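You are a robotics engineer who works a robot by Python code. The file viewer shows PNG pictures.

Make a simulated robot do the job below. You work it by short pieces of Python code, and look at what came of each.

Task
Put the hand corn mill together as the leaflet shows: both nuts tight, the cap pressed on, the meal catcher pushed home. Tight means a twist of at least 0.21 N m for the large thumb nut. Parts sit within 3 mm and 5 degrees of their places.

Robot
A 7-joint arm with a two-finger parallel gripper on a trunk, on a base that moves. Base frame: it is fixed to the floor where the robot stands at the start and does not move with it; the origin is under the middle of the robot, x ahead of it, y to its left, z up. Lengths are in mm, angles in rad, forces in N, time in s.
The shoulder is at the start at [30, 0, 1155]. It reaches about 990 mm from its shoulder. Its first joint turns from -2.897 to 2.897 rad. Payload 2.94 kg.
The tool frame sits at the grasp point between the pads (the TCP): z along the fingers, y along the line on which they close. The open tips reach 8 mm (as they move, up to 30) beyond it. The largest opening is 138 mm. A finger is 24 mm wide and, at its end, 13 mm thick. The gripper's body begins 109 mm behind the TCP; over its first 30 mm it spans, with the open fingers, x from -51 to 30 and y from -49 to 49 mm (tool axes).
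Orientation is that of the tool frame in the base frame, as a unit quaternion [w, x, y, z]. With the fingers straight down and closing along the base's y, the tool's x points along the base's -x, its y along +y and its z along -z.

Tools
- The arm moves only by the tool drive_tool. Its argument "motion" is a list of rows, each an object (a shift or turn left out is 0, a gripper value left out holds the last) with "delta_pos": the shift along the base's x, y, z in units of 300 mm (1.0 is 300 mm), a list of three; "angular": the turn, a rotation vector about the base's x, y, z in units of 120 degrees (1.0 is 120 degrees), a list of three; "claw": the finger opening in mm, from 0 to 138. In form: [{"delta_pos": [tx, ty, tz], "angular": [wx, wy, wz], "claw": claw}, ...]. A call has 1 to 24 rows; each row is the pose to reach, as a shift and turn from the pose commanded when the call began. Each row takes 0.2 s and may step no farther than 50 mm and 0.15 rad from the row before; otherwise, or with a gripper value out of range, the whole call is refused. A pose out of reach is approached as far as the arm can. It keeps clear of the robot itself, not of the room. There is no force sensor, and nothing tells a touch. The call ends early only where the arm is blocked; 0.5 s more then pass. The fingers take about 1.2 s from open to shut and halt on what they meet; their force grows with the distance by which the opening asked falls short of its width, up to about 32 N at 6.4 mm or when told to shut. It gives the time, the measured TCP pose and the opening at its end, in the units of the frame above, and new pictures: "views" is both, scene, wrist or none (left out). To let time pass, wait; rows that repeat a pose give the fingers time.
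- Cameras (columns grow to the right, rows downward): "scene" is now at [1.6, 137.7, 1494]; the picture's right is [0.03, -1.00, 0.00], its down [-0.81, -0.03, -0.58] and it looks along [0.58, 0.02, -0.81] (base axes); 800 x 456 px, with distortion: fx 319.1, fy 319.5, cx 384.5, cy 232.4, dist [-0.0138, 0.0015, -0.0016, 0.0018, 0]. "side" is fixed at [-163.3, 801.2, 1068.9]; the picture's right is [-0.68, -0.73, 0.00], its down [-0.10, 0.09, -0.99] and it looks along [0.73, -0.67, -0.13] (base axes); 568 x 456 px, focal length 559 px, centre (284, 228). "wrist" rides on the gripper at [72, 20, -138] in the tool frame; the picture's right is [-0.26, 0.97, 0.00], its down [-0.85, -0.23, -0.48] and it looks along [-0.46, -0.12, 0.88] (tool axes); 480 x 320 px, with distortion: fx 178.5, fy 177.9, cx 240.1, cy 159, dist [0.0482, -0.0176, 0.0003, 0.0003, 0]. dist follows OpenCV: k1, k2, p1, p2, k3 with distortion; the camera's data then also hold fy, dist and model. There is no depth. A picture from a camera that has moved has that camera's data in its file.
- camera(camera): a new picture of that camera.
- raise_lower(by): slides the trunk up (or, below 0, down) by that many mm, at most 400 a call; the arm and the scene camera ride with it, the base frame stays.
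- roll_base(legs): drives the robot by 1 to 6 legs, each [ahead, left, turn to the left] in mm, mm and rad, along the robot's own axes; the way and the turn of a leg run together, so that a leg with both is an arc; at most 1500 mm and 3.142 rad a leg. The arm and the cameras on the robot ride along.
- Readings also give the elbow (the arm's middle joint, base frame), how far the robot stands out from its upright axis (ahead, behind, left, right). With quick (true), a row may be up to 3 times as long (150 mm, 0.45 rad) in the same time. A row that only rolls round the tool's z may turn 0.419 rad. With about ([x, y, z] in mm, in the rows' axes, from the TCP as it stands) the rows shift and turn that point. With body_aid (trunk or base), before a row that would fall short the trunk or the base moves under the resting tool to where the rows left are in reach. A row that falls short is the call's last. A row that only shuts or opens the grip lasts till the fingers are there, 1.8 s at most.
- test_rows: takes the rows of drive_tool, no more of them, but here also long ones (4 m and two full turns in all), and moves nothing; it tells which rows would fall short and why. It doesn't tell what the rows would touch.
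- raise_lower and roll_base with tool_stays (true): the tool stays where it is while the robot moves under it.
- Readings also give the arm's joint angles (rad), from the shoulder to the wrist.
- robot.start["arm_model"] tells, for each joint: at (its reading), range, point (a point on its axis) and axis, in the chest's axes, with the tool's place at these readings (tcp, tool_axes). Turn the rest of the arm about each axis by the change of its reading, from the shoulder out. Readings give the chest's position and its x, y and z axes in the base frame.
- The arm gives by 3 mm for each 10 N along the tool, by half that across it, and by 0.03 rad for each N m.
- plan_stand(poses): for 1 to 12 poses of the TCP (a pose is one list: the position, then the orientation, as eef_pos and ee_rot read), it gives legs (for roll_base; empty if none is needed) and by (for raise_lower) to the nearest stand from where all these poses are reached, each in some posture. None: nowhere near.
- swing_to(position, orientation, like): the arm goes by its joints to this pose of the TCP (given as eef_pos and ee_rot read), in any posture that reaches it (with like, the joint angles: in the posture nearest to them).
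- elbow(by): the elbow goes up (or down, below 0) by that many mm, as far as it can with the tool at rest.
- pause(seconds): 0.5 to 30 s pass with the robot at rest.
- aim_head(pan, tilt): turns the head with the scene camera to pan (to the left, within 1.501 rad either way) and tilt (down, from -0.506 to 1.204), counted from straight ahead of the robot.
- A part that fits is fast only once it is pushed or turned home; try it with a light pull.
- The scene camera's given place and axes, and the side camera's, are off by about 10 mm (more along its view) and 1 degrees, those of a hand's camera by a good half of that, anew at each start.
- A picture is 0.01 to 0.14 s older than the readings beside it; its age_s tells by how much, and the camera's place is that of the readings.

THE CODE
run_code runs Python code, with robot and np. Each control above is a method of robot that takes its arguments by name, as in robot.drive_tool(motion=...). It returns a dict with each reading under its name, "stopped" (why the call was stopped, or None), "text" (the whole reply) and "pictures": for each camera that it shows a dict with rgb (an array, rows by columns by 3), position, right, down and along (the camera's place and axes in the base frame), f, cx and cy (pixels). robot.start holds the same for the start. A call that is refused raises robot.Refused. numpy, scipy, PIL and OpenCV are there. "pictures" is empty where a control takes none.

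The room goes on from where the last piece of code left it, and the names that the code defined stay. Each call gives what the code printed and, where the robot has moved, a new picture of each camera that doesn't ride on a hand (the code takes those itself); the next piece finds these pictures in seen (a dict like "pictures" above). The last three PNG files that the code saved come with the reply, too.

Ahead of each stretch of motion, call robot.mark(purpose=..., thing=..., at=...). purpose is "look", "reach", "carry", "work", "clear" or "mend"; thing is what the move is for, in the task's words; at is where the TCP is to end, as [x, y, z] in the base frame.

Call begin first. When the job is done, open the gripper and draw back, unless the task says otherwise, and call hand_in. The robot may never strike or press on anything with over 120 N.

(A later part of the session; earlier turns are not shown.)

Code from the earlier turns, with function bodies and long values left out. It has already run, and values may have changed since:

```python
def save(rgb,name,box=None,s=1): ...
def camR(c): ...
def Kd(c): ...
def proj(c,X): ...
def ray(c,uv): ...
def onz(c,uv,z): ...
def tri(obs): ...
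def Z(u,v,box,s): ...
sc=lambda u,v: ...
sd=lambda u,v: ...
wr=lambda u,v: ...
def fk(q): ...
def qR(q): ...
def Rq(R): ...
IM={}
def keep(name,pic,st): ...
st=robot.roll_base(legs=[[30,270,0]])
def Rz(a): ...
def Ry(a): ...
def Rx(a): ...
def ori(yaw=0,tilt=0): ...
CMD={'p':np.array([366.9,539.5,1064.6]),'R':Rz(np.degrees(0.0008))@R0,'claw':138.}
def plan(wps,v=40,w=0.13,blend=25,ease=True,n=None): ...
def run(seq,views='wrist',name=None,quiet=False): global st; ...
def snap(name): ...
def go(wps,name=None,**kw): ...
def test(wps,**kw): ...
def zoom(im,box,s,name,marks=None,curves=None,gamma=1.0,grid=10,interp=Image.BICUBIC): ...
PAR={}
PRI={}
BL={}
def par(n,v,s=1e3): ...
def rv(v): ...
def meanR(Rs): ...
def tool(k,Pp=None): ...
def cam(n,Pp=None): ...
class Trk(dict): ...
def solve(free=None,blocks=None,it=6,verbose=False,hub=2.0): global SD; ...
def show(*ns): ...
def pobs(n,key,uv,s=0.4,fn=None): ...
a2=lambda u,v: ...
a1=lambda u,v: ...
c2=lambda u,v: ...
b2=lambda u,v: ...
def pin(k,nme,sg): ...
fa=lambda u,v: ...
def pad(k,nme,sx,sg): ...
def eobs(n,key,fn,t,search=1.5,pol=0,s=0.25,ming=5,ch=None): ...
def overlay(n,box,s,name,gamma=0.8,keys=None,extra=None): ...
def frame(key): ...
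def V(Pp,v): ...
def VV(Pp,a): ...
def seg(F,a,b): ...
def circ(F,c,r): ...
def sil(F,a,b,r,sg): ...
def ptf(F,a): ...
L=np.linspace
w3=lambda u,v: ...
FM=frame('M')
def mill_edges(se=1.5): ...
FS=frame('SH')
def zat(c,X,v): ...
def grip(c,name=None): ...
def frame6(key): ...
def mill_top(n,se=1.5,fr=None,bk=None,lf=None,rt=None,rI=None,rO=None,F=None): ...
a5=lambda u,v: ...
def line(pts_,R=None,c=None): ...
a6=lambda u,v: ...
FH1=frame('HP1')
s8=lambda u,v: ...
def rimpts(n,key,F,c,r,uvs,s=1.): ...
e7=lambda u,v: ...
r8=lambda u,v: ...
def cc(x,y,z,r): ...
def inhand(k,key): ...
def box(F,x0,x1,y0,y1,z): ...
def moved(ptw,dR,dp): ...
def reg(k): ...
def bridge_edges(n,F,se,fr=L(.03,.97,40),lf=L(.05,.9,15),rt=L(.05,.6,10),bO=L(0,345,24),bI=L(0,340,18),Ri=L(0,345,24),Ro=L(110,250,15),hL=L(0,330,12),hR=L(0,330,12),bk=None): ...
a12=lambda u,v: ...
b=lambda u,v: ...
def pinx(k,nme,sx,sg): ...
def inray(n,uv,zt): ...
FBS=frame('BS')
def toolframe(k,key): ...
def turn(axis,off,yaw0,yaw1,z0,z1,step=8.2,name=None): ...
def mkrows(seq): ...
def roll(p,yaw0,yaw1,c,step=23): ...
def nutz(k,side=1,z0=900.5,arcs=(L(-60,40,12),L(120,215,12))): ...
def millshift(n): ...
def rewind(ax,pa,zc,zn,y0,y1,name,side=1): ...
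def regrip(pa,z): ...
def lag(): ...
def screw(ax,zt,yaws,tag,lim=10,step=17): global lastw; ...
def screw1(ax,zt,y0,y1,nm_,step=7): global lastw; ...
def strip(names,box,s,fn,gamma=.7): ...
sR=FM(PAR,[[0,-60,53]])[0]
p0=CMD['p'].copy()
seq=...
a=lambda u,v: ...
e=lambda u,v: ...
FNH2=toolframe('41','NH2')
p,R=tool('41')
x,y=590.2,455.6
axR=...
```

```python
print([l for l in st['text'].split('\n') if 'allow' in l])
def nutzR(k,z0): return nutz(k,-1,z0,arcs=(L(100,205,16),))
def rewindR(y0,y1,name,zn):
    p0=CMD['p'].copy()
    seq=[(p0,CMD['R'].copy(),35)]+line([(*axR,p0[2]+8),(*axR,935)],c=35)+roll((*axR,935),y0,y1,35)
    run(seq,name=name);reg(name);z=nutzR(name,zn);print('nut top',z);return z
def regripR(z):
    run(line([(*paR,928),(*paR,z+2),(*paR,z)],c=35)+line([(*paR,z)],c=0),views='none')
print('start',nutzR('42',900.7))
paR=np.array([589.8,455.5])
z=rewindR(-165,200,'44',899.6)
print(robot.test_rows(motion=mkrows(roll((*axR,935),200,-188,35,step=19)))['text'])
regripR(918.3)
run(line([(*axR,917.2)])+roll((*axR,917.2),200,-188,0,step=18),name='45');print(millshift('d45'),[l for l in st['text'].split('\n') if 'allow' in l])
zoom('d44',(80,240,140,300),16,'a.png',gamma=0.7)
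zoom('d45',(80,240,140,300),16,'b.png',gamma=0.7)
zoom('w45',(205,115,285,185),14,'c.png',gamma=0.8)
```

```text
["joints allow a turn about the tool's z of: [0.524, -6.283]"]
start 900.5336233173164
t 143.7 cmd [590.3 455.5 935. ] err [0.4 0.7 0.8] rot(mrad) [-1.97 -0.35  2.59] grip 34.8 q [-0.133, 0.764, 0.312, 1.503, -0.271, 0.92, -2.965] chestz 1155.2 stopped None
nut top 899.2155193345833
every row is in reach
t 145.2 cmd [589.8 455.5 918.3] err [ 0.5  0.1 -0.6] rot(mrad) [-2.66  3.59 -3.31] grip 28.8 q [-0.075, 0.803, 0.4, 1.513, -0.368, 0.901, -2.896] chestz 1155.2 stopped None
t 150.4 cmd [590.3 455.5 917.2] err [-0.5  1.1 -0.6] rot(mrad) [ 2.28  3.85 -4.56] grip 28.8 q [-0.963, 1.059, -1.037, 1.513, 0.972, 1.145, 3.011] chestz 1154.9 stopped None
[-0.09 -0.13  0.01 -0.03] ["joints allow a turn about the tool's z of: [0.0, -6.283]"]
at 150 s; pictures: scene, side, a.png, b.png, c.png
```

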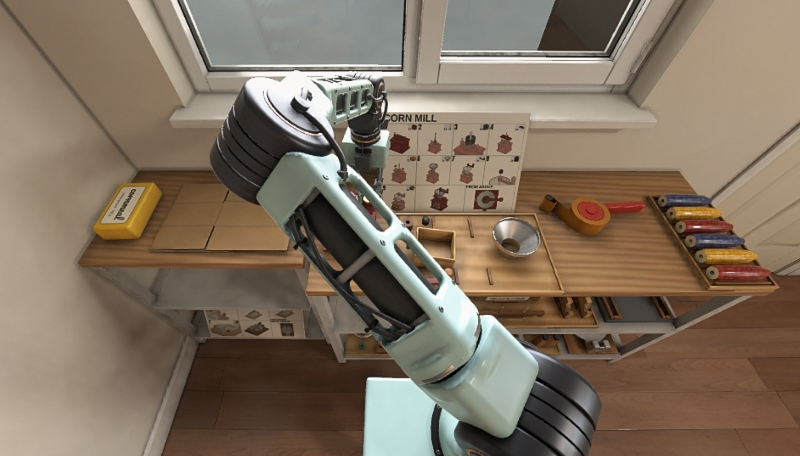

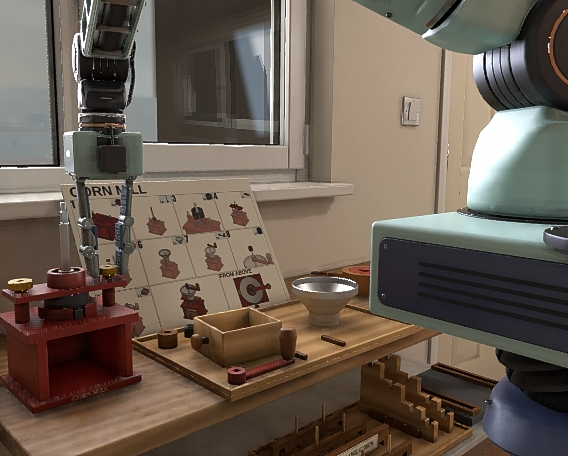

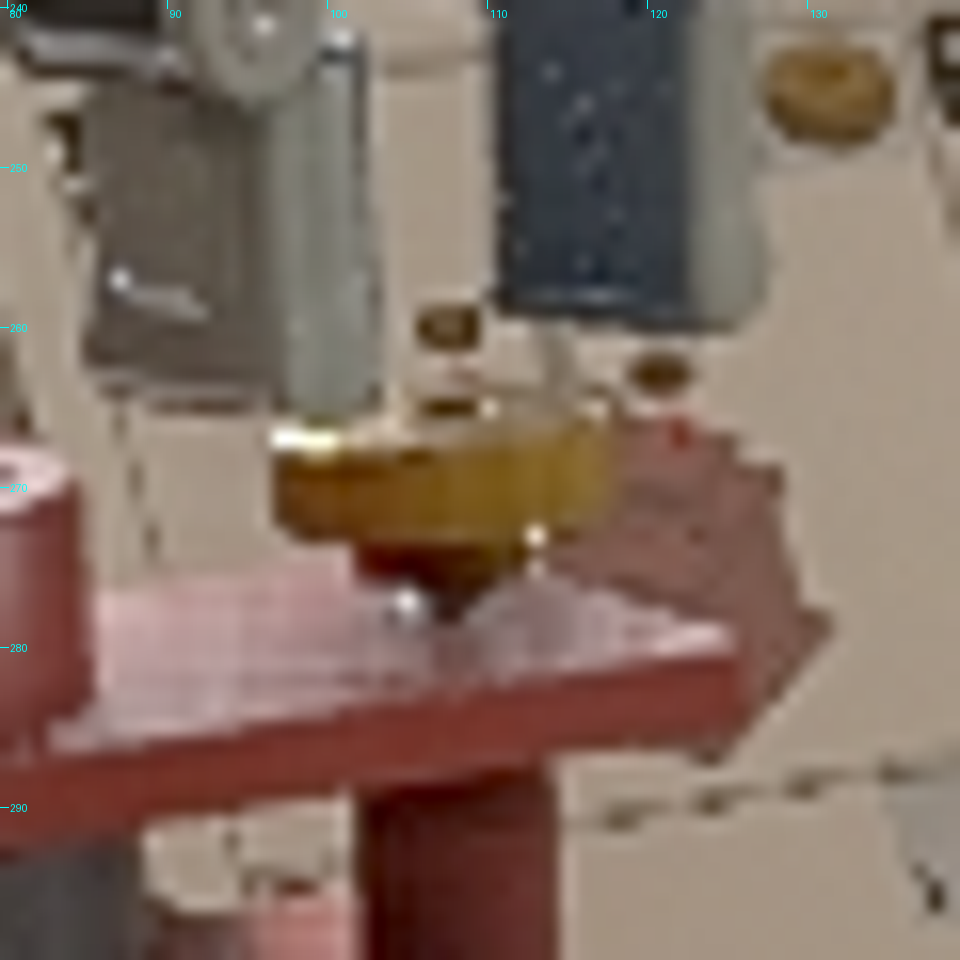

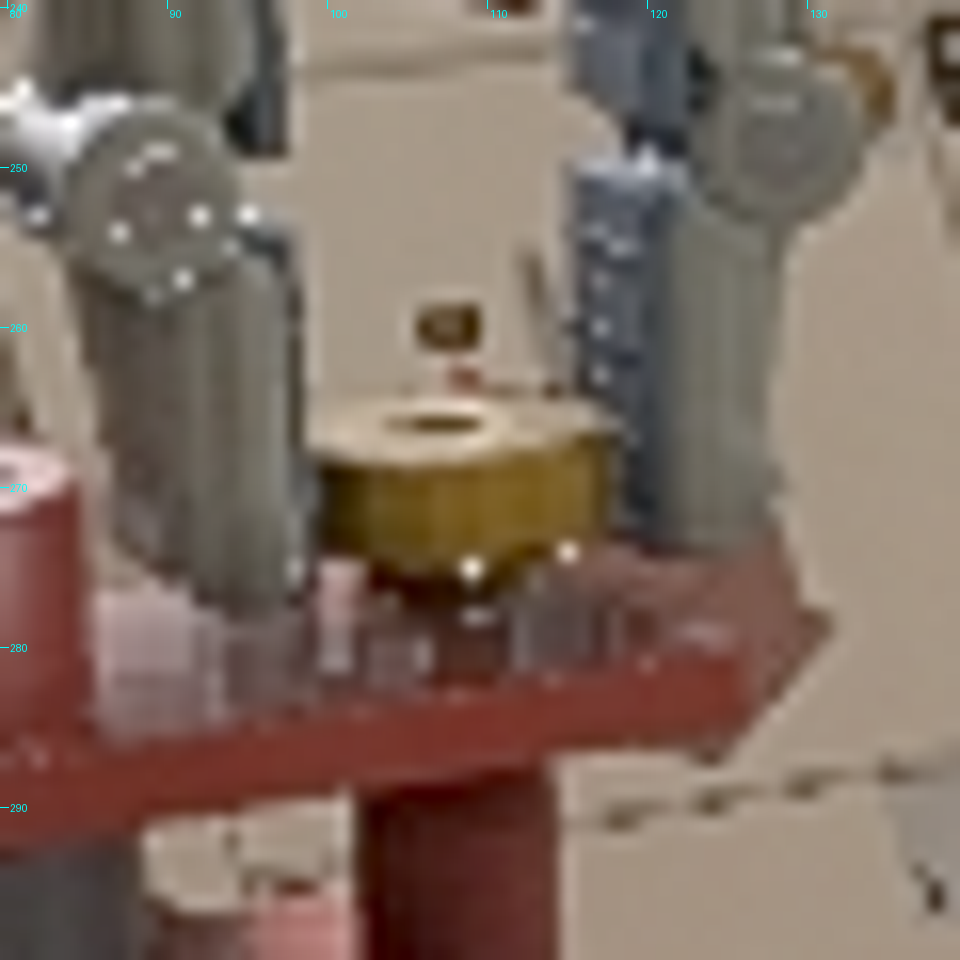

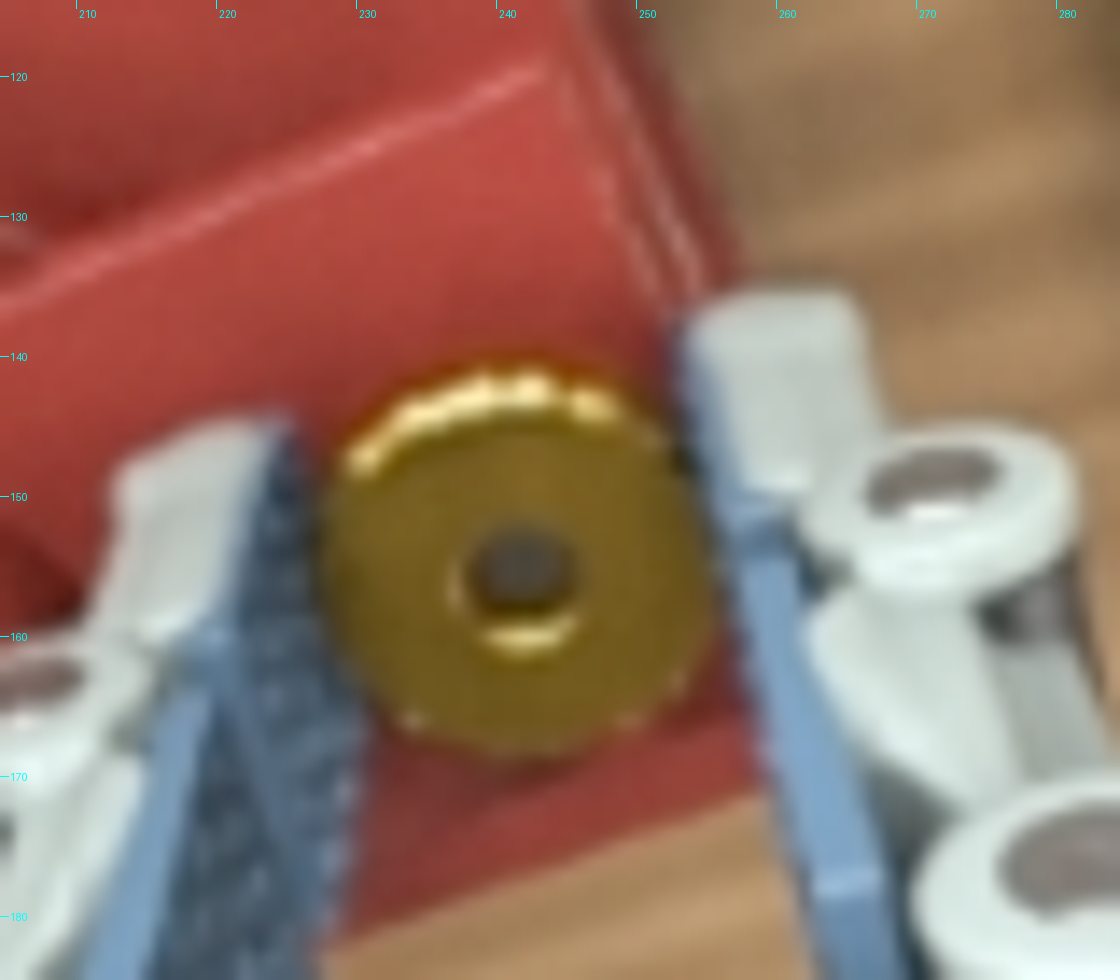

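```python
z=rewindR(-188,199,'46',897.9)
regripR(917.1)
run(line([(*axR,916)])+roll((*axR,916),199,-185,0,step=18),name='47');print(millshift('d47'),nutzR('47',896.6))
if np.abs(millshift('d47')).max()<.6:
    z=rewindR(-185,199,'48',896.6)
    regripR(915.7)
    nm_,tight=screw(axR,914.6,[199,30,-60,-120,-185],'49',lim=25,step=16)
    strip(['d48','d49_1','d'+nm_],(92,255,124,285),15,'a.png')
    print(nutzR(nm_,895.5))
```

```text
t 155.1 cmd [590.3 455.5 935. ] err [-0.4  0.5 -1.2] rot(mrad) [-4.28  1.31  3.95] grip 35.3 q [-0.101, 0.77, 0.363, 1.506, -0.319, 0.929, -2.916] chestz 1154.0 stopped None
nut top 897.6448884962576
t 156.3 cmd [589.8 455.5 917.1] err [ 0.5 -1.1 -0.3] rot(mrad) [-3.95 -0.66  0.  ] grip 29.4 q [-0.068, 0.808, 0.412, 1.511, -0.38, 0.904, -2.871] chestz 1154.6 stopped None
t 161.3 cmd [590.3 455.5 916. ] err [ 0.  -0.9  0. ] rot(mrad) [ 4.17  3.82 -6.76] grip 29.2 q [-0.948, 1.042, -1.005, 1.511, 0.944, 1.129, 2.974] chestz 1154.1 stopped None
[-0.08 -0.12  0.   -0.06] 896.9589359045565
t 166.4 cmd [590.3 455.5 935. ] err [ 0.3 -0.4  0.4] rot(mrad) [-3.28 -4.6   5.92] grip 35.1 q [-0.063, 0.775, 0.421, 1.513, -0.37, 0.929, -2.882] chestz 1154.4 stopped None
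nut top 896.117133336028
t 168.0 cmd [589.8 455.5 915.7] err [-1.4 -0.8 -0.8] rot(mrad) [-3.95 -0.66  1.97] grip 29.6 q [-0.068, 0.808, 0.41, 1.52, -0.382, 0.894, -2.868] chestz 1154.4 stopped None
49_0 yaw 30 lag -4.0 z 914.0 grip 29.6 q7 -0.367 mill [-0.1  -0.11  0.01 -0.07] None
49_1 yaw -60 lag -7.4 z 913.4 grip 29.6 q7 0.993 mill [-0.2  -0.12 -0.04 -0.03] None
49_2 yaw -120 lag -2.2 z 913.3 grip 29.6 q7 1.916 mill [-0.12 -0.14  0.   -0.03] None
49_3 yaw -185 lag 2.7 z 913.8 grip 29.6 q7 2.957 mill [-0.09 -0.13 -0.   -0.06] None
895.6979376687982
at 175 s; pictures: scene, side, a.png
```

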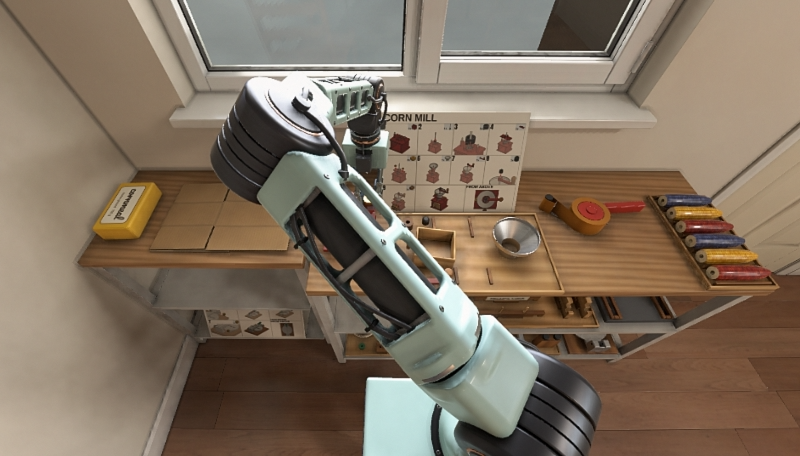

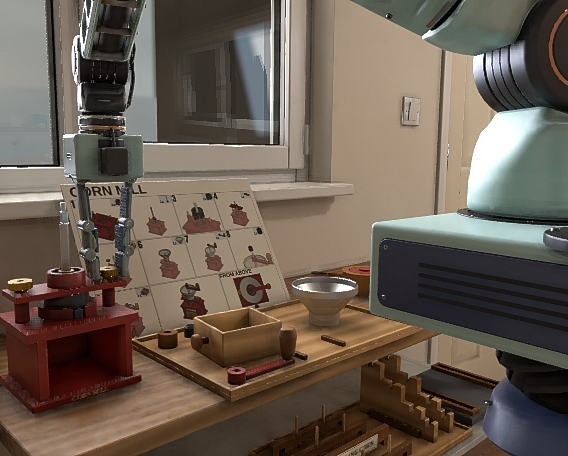

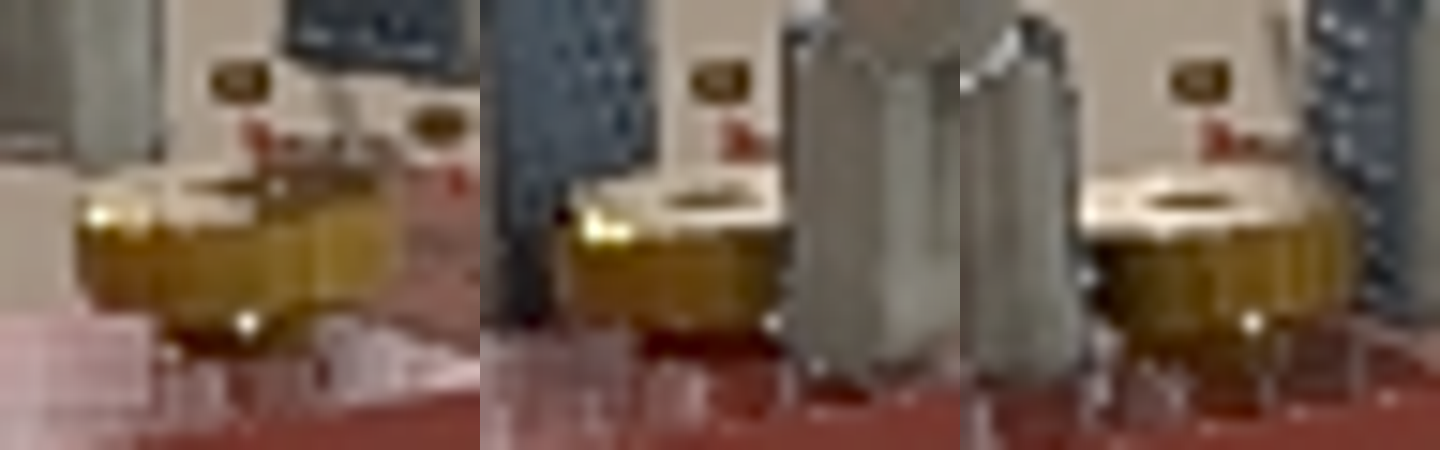

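```python
z=rewindR(-185,60,'50',895.5)
regripR(914.3)
zt=914.0
run(line([(*axR,zt)])+roll((*axR,zt),60,10,0,step=10),name='51',quiet=True);lastw='w51';print('lag',lag(),st['gripper_width'],millshift('d51'))
screw1(axR,zt,10,-27,'52',step=7.5)
strip(['d49_3','d51','d52'],(92,255,124,285),15,'a.png')
for k in('49_3','51','52'):
    print(k,nutz(k,-1,895.6,arcs=(L(125,190,12),)));print(np.asarray(IM['d'+k]['rgb'])[265:279,102:114,0].astype(int))
```

```text
t 178.7 cmd [590.3 455.5 935. ] err [ 0.2  0.3 -0.5] rot(mrad) [-1.73 -1.    2.76] grip 35.6 q [-0.461, 0.745, -0.176, 1.508, 0.15, 0.899, -0.815] chestz 1155.8 stopped None
nut top 895.7692076663733
t 180.2 cmd [589.8 455.5 914.3] err [0.5 1.9 1.2] rot(mrad) [ 1.73  1.   -2.71] grip 29.4 q [-0.456, 0.778, -0.169, 1.513, 0.157, 0.866, -0.813] chestz 1155.8 stopped None
lag 1.0673921241198117 29.4 [-0.2  -0.12 -0.01 -0.05]
52 yaw -27 lag 1.2 z 913.7 grip 29.9 q7 0.469 mill [-0.1  -0.14 -0.02 -0.01] None
49_3 895.6866587026399
[[136 135 132 133 135 143  90  85  88  83  76  63]
 [130 149 166 186 170 169 167 190 176 162 141 127]
 [206 213 238 244 195 191 179 170 184 169 157 157]
 [197 232 169  95  68  65  63  89 141 167 155 152]
 [218 222 245 247 246 227 223 214 194 199 165 132]
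 [ 99  99 123 177 126 100 104 111  67  70  69  77]
 [ 21  28  36  55  51  49  66  74  69  70  77  86]
 [ 18  37  43  54  61  57  70  77  77  75  77  89]
 [ 18  32  37  49  59  55  52  77  73  71  76  89]
 [ 21  27  37  47  56  52  52  75  70  67  70  88]
 [ 18  25  39  46  57  53  54  82  69  84  72  89]
 [ 23  31  37  53  61  60  50  54  70 212  67  38]
 [ 80  34  34  40  40  42  36  40  38  68  45  62]
 [ 64  33  36  29  33  33  39  41  44  46  43  59]]
51 895.6882543768345
[[ 72 144 137 135 138 145  93  83  91  80  34  21]
 [ 56 152 157 150 161 159 155 151 152 130 130 106]
 [ 89 189 218 208 183 179 186 156 150 145 132 130]
 [ 62 216 192  86  64  58  61  67 131 145 133 127]
 [ 65 239 238 232 230 207 208 171 160 152 145 115]
 [ 45 120 171 134 154  97  92  83  71  84  74  85]
 [ 66  24  46  39  56  58  59  64  78  83  76  80]
 [ 75  32  23  27  57  71  69  68  81  86  78  81]
 [ 87  32  25  29  51  68  63  64  81  88  75  77]
 [ 96  32  24  30  45  66  63  60  74  82  73  76]
 [106  33  24  30  46  65  61  66  71  96  76  85]
 [102  42  28  36  50  70  67  52  72 227  72  35]
 [ 90  50  23  28  36  42  45  40  37  72  54  57]
 [ 97  53  23  24  27  29  35  38  39  47  47  57]]
52 895.5944056802997
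[[139 137 135 135 138 143  91  81  91  82  74  61]
 [133 145 158 182 171 171 172 178 195 152 152 134]
 [185 196 222 247 216 201 191 191 205 177 178 176]
 [178 181 164  89  72  70  66  82 157 174 175 209]
 [198 207 212 255 250 247 234 231 212 210 208 170]
 [ 99 139 164 166 169 104 102 110  60  60  70  60]
 [ 50  55  63  67  70  66  78  81  80  78  77  62]
 [ 56  62  71  77  79  84  87  85  83  81  82  65]
 [ 55  61  69  74  75  81  86  84  80  81  82  64]
 [ 52  59  67  73  74  78  84  82  77  77  79  62]
 [ 51  59  67  72  75  76  82  91  84  84  83  69]
 [ 46  57  75  81  81  84  90  72  58  57  43  52]
 [ 71  29  42  47  49  50  52  41  41  41  35  60]
 [ 65  24  30  28  31  34  39  41  43  42  33  55]]
at 184 s; pictures: scene, side, a.png
```

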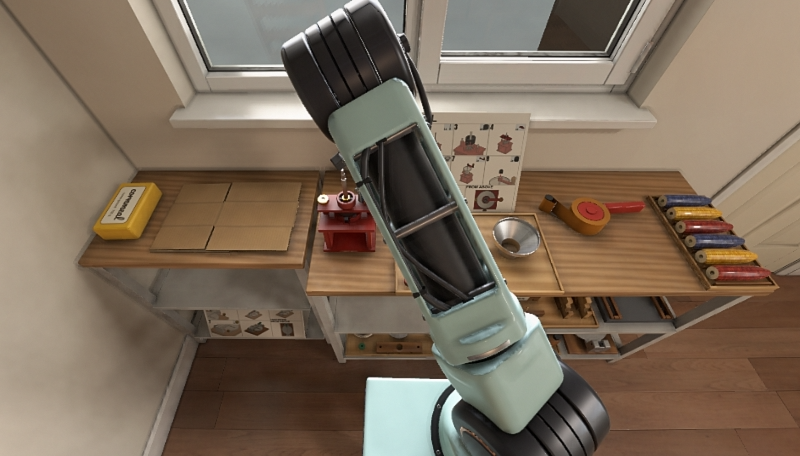

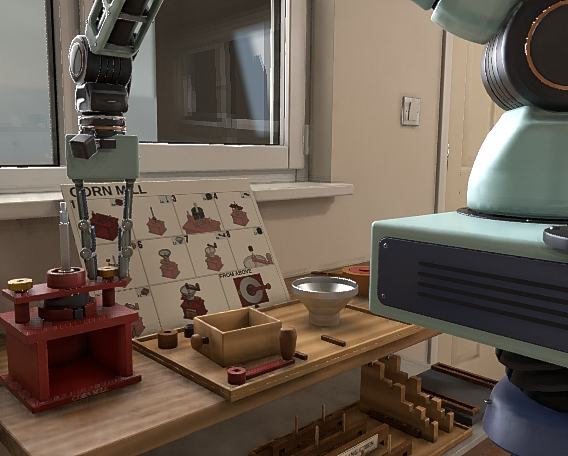

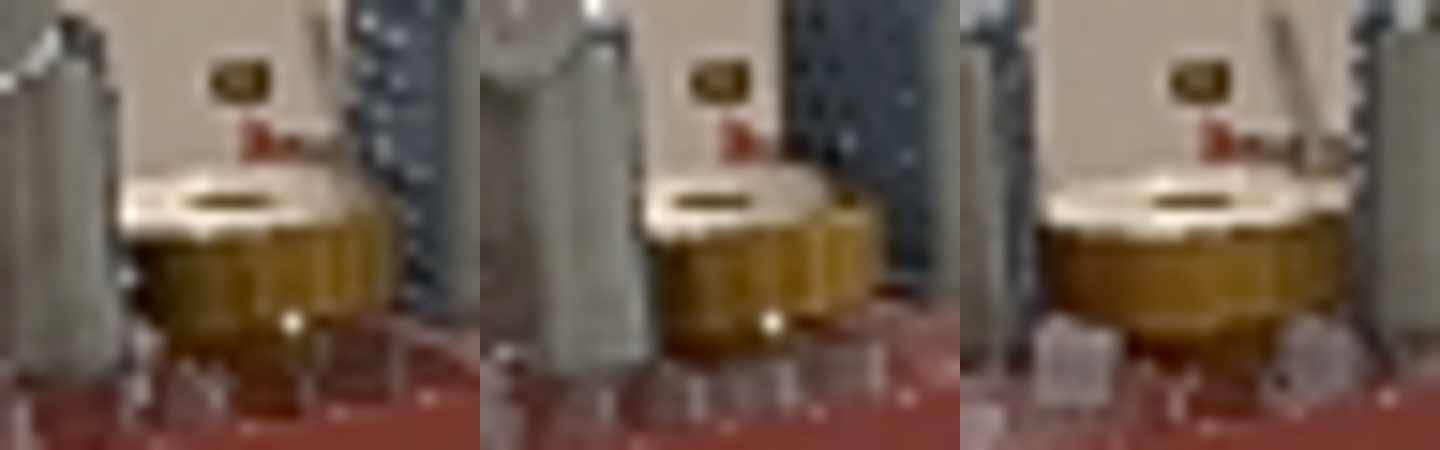

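```python
print('before',lag(),st['joint angles'],st['time'])
screw1(axR,zt,-27,-28,'53',step=7.5);print(st['joint angles'],st['time'])
screw1(axR,zt,-28,-29,'54',step=7.5);print(st['joint angles'],st['time'])
strip(['d52','d53','d54'],(92,255,124,285),15,'a.png')
```

```text
before 1.228480573367403 [-0.693, 0.845, -0.534, 1.513, 0.499, 0.925, 0.469] 183.5
53 yaw -28 lag 6.7 z 913.7 grip 29.9 q7 0.48 mill [-0.1  -0.11  0.   -0.04] None
[-0.693, 0.845, -0.536, 1.513, 0.501, 0.927, 0.48] 184.3
54 yaw -29 lag 5.6 z 913.7 grip 29.9 q7 0.496 mill [-0.09 -0.13 -0.02 -0.02] None
[-0.696, 0.845, -0.539, 1.515, 0.504, 0.925, 0.496] 184.8
at 185 s; pictures: scene, side, a.png
```

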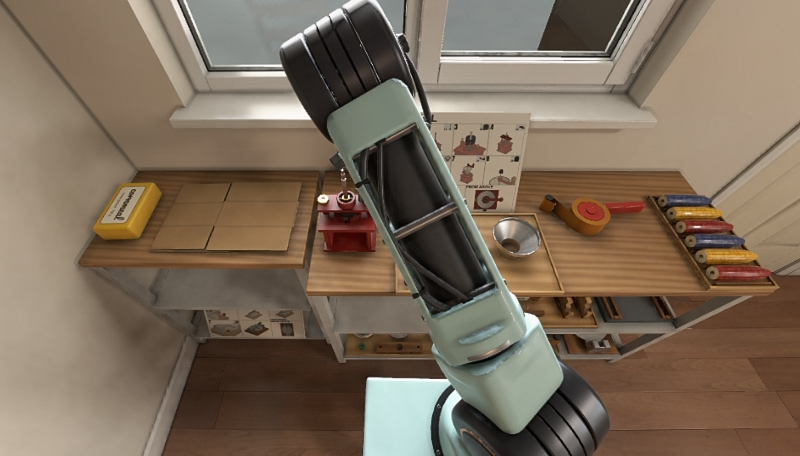

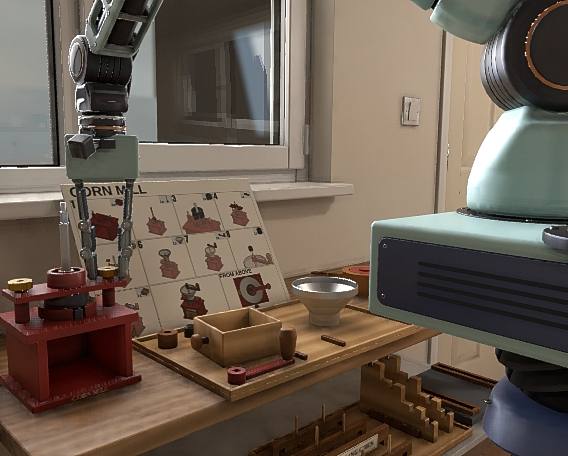

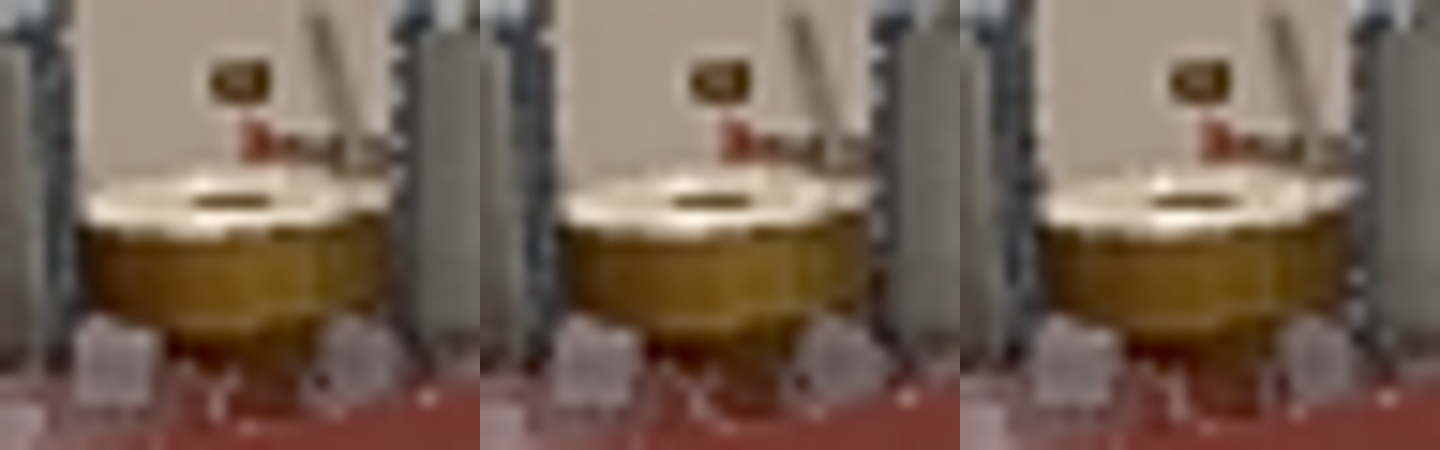

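```python
robot.mark(purpose='clear',thing='second thumb nut',at=[590.3,455.5,945])
run(line([CMD['p']],c=35.5),name='55');lastw='w55';print(lag(),st['joint angles'])
strip(['d54','d55'],(92,255,124,285),15,'a.png')
```

```text
t 186.2 cmd [590.3 455.5 914. ] err [-0.8  0.5 -2.9] rot(mrad) [-1.44  2.44 -3.21] grip 35.7 q [-0.698, 0.846, -0.541, 1.515, 0.506, 0.925, 0.506] chestz 1155.7 stopped None
-4.656809546670644 [-0.698, 0.846, -0.541, 1.515, 0.506, 0.925, 0.506]
at 186 s; pictures: scene, side, a.png
```

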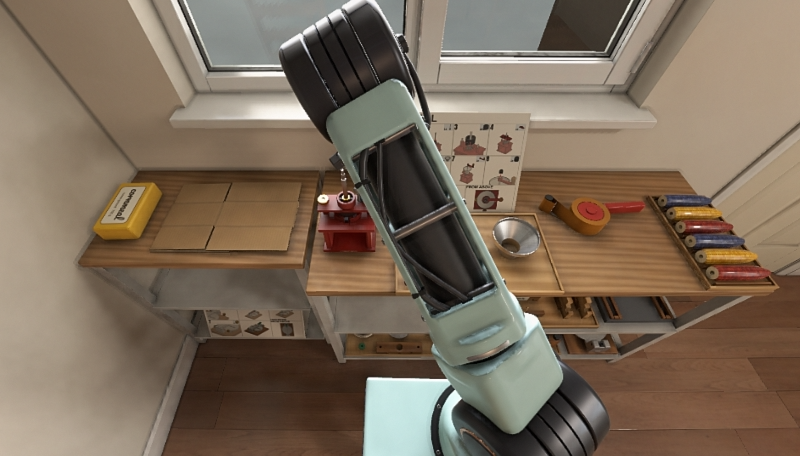

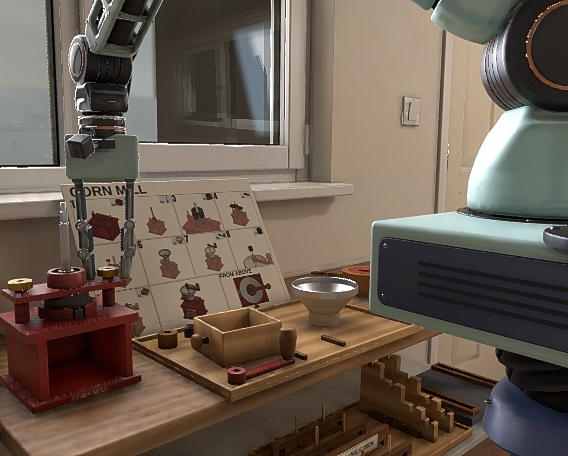

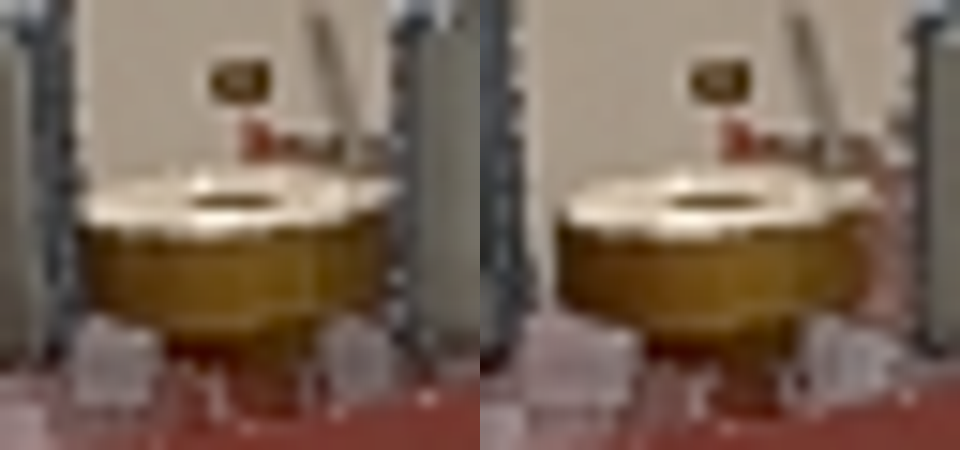

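```python
robot.mark(purpose='reach',thing='hopper',at=[536.6,63.4,815])
p0=CMD['p'].copy()
seq=line([p0+[0,0,8],p0+[0,0,26]])
CMD['p']=seq[-1][0].copy()
seq+=plan([([588,440,965],None,38),([575,370,960],None,70),([540,100,915],ori(0),138),([536.6,63.4,885],None,138),([536.6,63.4,848],None,138)],blend=20,v=36)
CMD['p']=p0
run(seq,name='56');reg('56');print(*IM['w56']['diag'])
zoom('w56',(110,50,380,270),5,'a.png',gamma=0.9)
zoom('d56',(260,220,380,340),9,'b.png',gamma=0.7)
zoom('d56',(0,250,140,320),9,'c.png',gamma=0.7)
print(nutz('56',1,895.7),nutzR('56',895.7))
```

```text
t 189.8 cmd [536.6  63.4 848. ] err [ 0.6  1.1 -2.2] rot(mrad) [ 2.  4. -2.] grip 137.6 q [0.122, 0.846, -0.382, 1.695, 0.452, 0.693, -0.744] chestz 1155.2 stopped None
[ 0.6  1.1 -2.2] [ 0.41  1.03 -1.83] [ 2.  4. -2.] [ 1.52  5.48 -0.07]
895.669853045473 895.159521930286
at 190 s; pictures: scene, side, a.png, b.png, c.png
```

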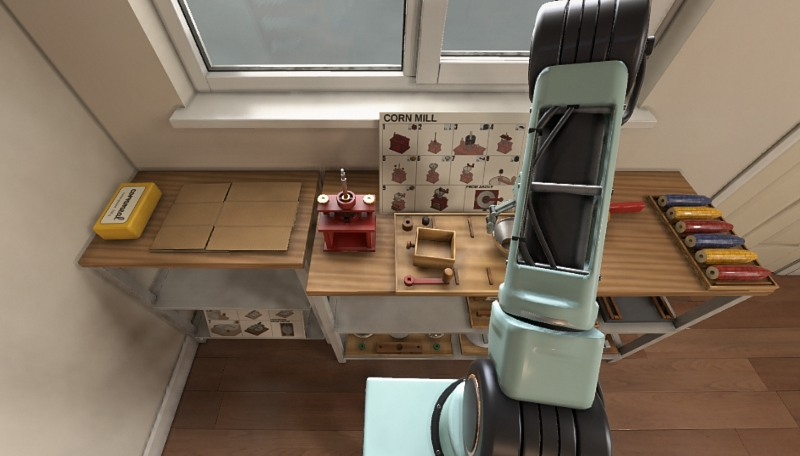

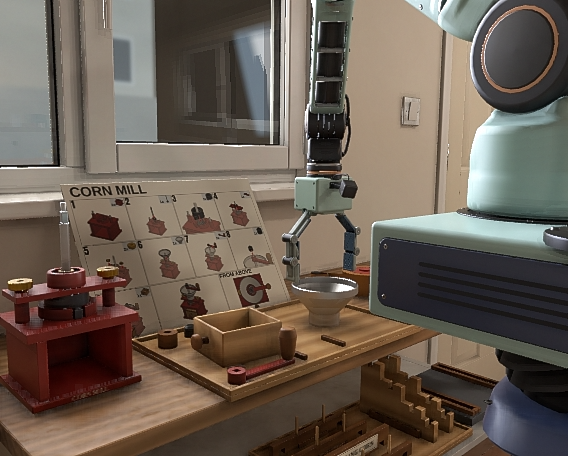

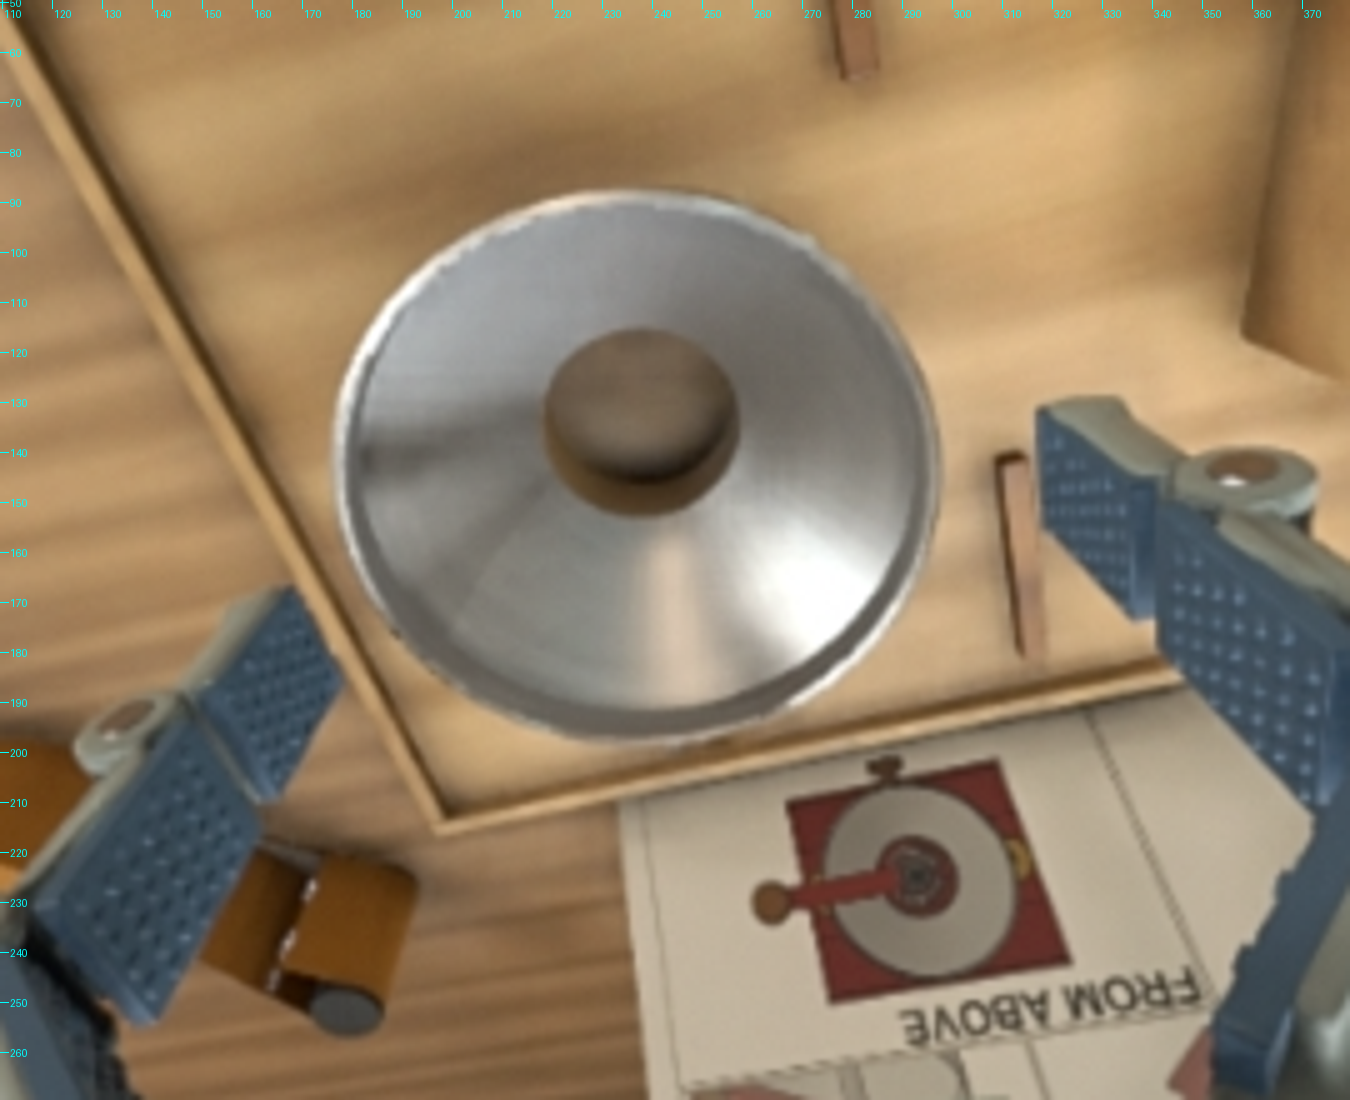

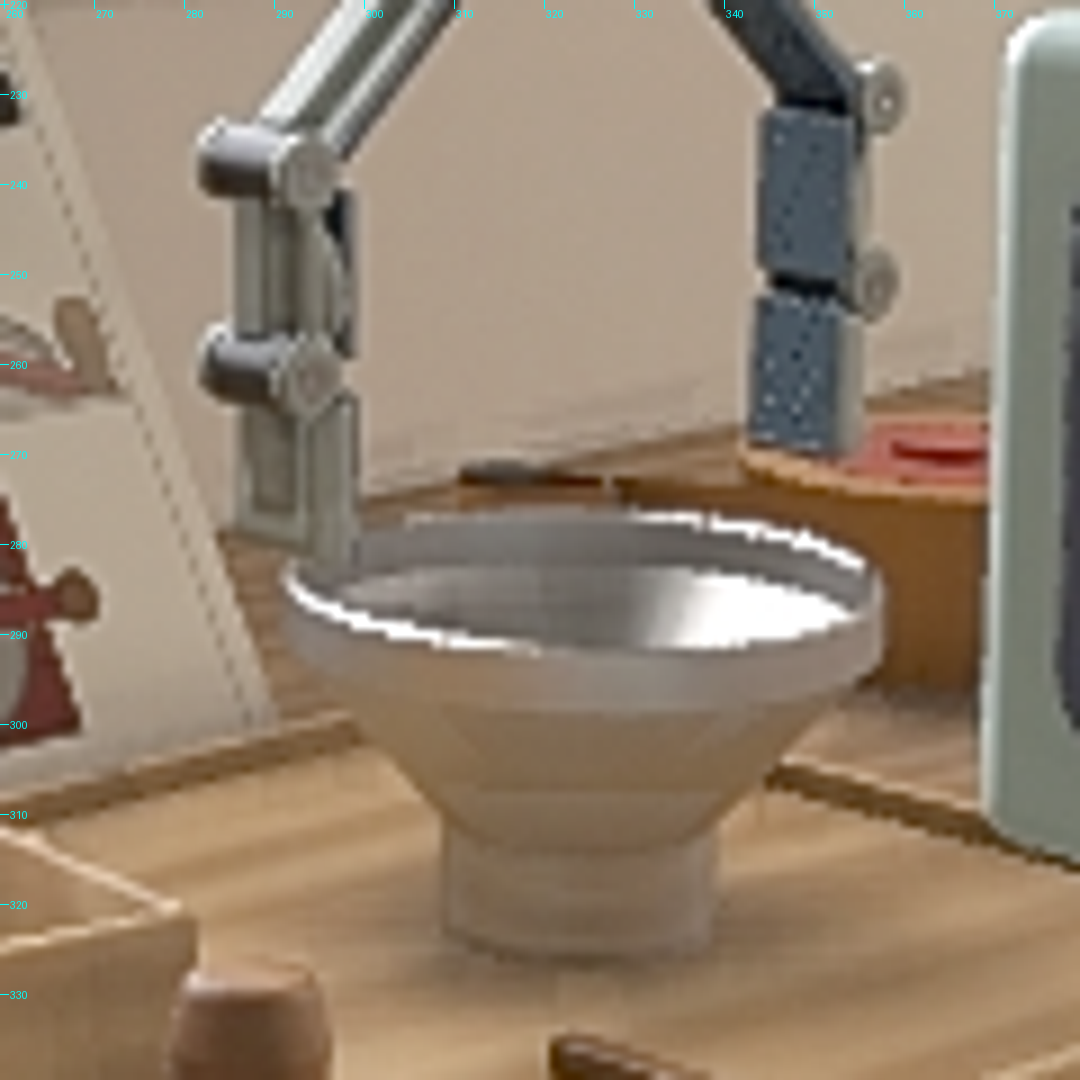

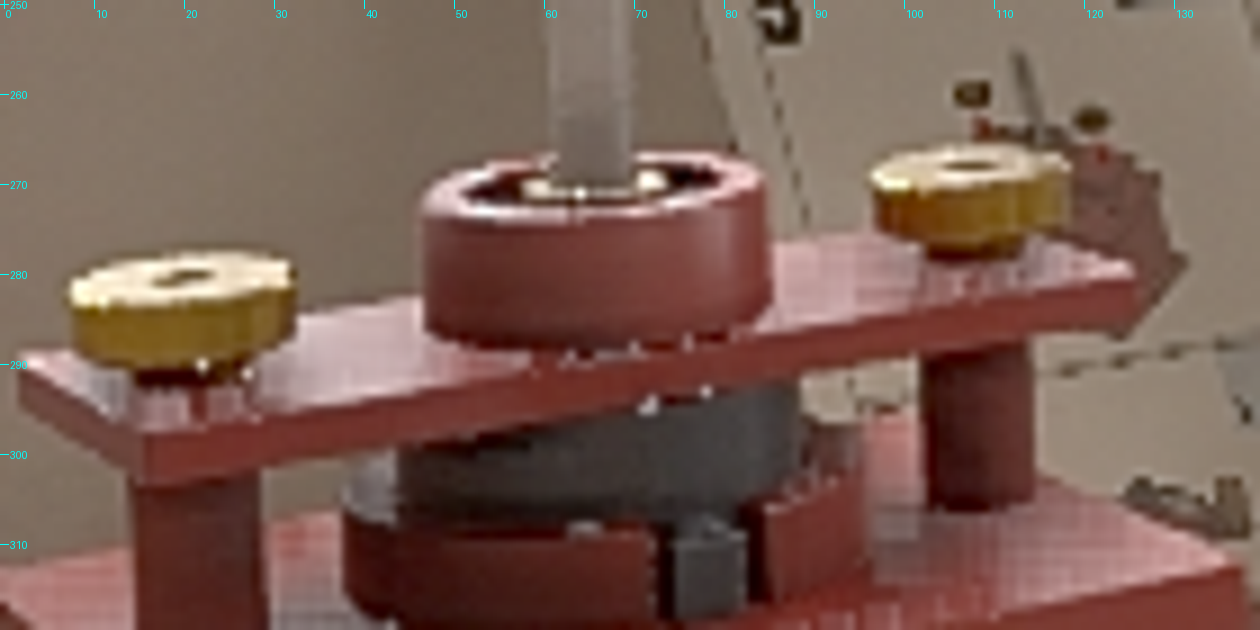

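```python
for k in list(BL):
    if k[1] in('hrim','hrim0') and k[0] not in('d8',): del BL[k]
del BL[('tie','hz')]
pobs('w56','trayBR',Z(437,836,(110,50),5),.4)
par('hNi',25.5,2);par('hNz',-50,4);par('hBz',-72.3,1);par('hI',59.5,2);par('hBand',-11,2)
def hopper_edges(n,F,se,rim=L(0,355,48),nk=L(0,350,30),nb=L(-60,45,12),band=L(-60,30,14)):
    if rim is not None: eobs(n,'hrim',circ(F,(0,0,0),'hO'),rim,search=se,s=.4,ch=[-.5,0,.7])
    if nk is not None: eobs(n,'hnk',circ(F,(0,0,'hNz'),'hNi'),nk,search=se,s=.25)
    if nb is not None: eobs(n,'hnb',circ(F,(0,0,'hBz'),'hNi'),nb,search=se,s=.3)
    if band is not None: eobs(n,'hband',circ(F,(0,0,'hBand'),'hI'),band,search=se,s=.3)
for se in(2.5,1.5,1.):
    hopper_edges('w56',FH1,se)
    hopper_edges('w8',FH1,se,rim=np.r_[L(-150,20,40)],nb=L(-40,40,10),band=L(-60,60,20))
    hopper_edges('w39',FH1,se,rim=None,nk=L(10,170,16),nb=None,band=L(50,110,12))
    for s_ in(1,-1): eobs('d56','hN%d'%s_,sil(FH1,(0,0,-58),(0,0,-68),'hN',s_),L(0,1,6),search=se,s=.4,ming=3)
    solve(it=3)
solve(it=1,verbose=2.3);show('wm','HP1','T56');print({k:round(PAR[k][0],1) for k in 'hO hI hBand hN hNi hNz hBz'.split()});p,R=tool('56');print(p,R.T@(PAR['HP1'][:3]-p))
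overlay('w56',(165,75,310,210),9,'a.png')
```

```text
('d17', 'b1') 2 rms 2.75 [ 3.86 -0.5 ]
('w56', 'trayBR') 2 rms 2.50 [-3.53 -0.3 ]
wm [-2.19 -4.83 -4.55 -3.62  0.07  6.76] +- [0.13 0.3  0.5  1.42 0.86 0.61]
HP1 [536.41  62.25 819.94   0.  ] +- [0.33 0.3  0.75 0.01]
T56 [ 0.56  2.32 -0.36  0.35  0.39 -1.31] +- [0.35 0.33 0.45 1.26 1.25 1.26]
{'hO': np.float64(61.8), 'hI': np.float64(59.6), 'hBand': np.float64(-11.3), 'hN': np.float64(26.0), 'hNi': np.float64(25.5), 'hNz': np.float64(-50.7), 'hBz': np.float64(-71.9)}
[537.61  66.66 845.85] [ 1.06 -4.46 25.9 ]
at 190 s; pictures: a.png
```

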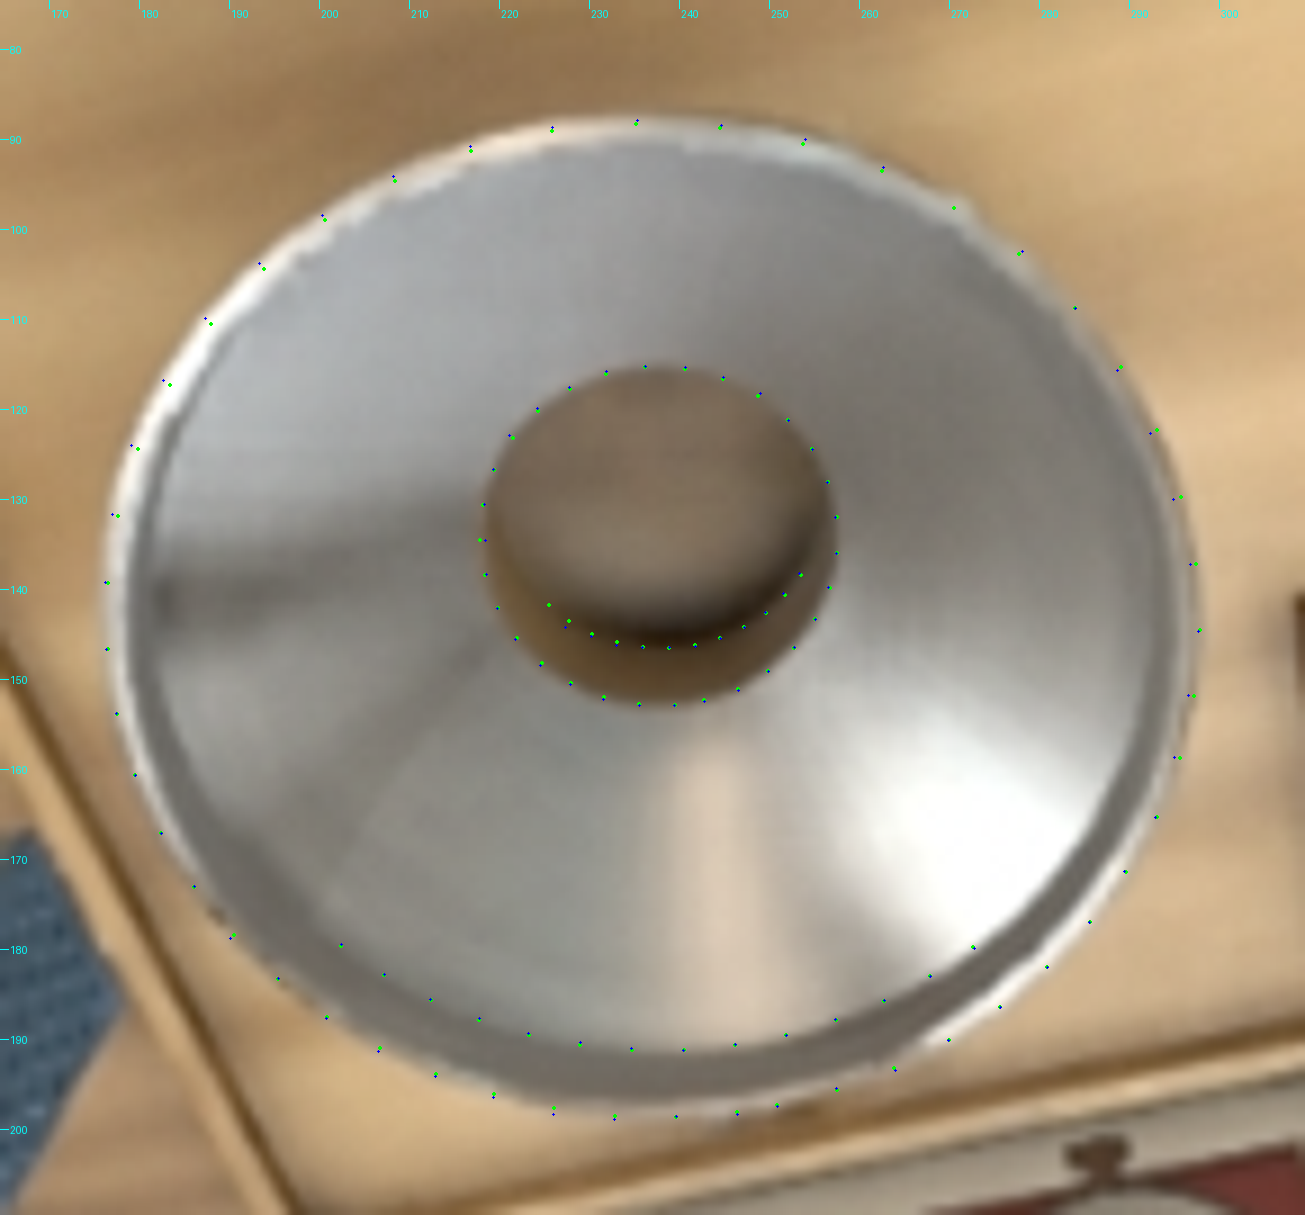

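```python
for k in list(BL):
    if str(k[1]).startswith(('hrim','hnk','hnb','hband')) and k[0] in('d8','w8','w39'): del BL[k]
for k,s_ in dict(hO=.4,hI=.4,hBand=.5,hNi=.2,hNz=.6,hBz=.6).items(): PRI[k]=(PAR[k].copy(),np.array([s_]))
BL[('tie','hz')]=lambda Pp:(Pp['HP1'][2:3]-820)/.5
solve(it=3);show('HP1','T56');p,R=tool('56');o=R.T@(PAR['HP1'][:3]-p);print(p,o)
d=(R@o)[:2];x,y=CMD['p'][:2]+d*.85;print(x,y)
run(line([(x,y,z) for z in(842,830,820,816.5)],c=138)+line([(x,y,816.5)],c=0),name='57');reg('57');print(*IM['w57']['diag'])
zoom('w57',(110,50,380,270),5,'a.png',gamma=0.9)
zoom('d57',(260,220,380,340),9,'b.png',gamma=0.7)
```

```text
HP1 [536.91  60.42 819.98  -0.  ] +- [0.54 0.53 0.46 0.01]
T56 [ 0.87  0.69 -0.05  0.16  0.15 -0.45] +- [0.52 0.51 0.55 1.26 1.25 1.27]
[537.93  65.03 846.16] [ 0.89 -4.66 26.18]
535.7358523593783 59.478744306180964
t 192.0 cmd [535.74  59.48 816.5 ] err [ 0.56 -0.98 -0.8 ] rot(mrad) [ 0. -2.  0.] grip 123.6 q [0.14, 0.909, -0.372, 1.686, 0.504, 0.641, -0.791] chestz 1155.0 stopped None
[ 0.56 -0.98 -0.8 ] [ 1.24  0.02 -2.06] [ 0. -2.  0.] [ 2.13 -1.91  0.09]
at 192 s; pictures: scene, side, a.png, b.png
```

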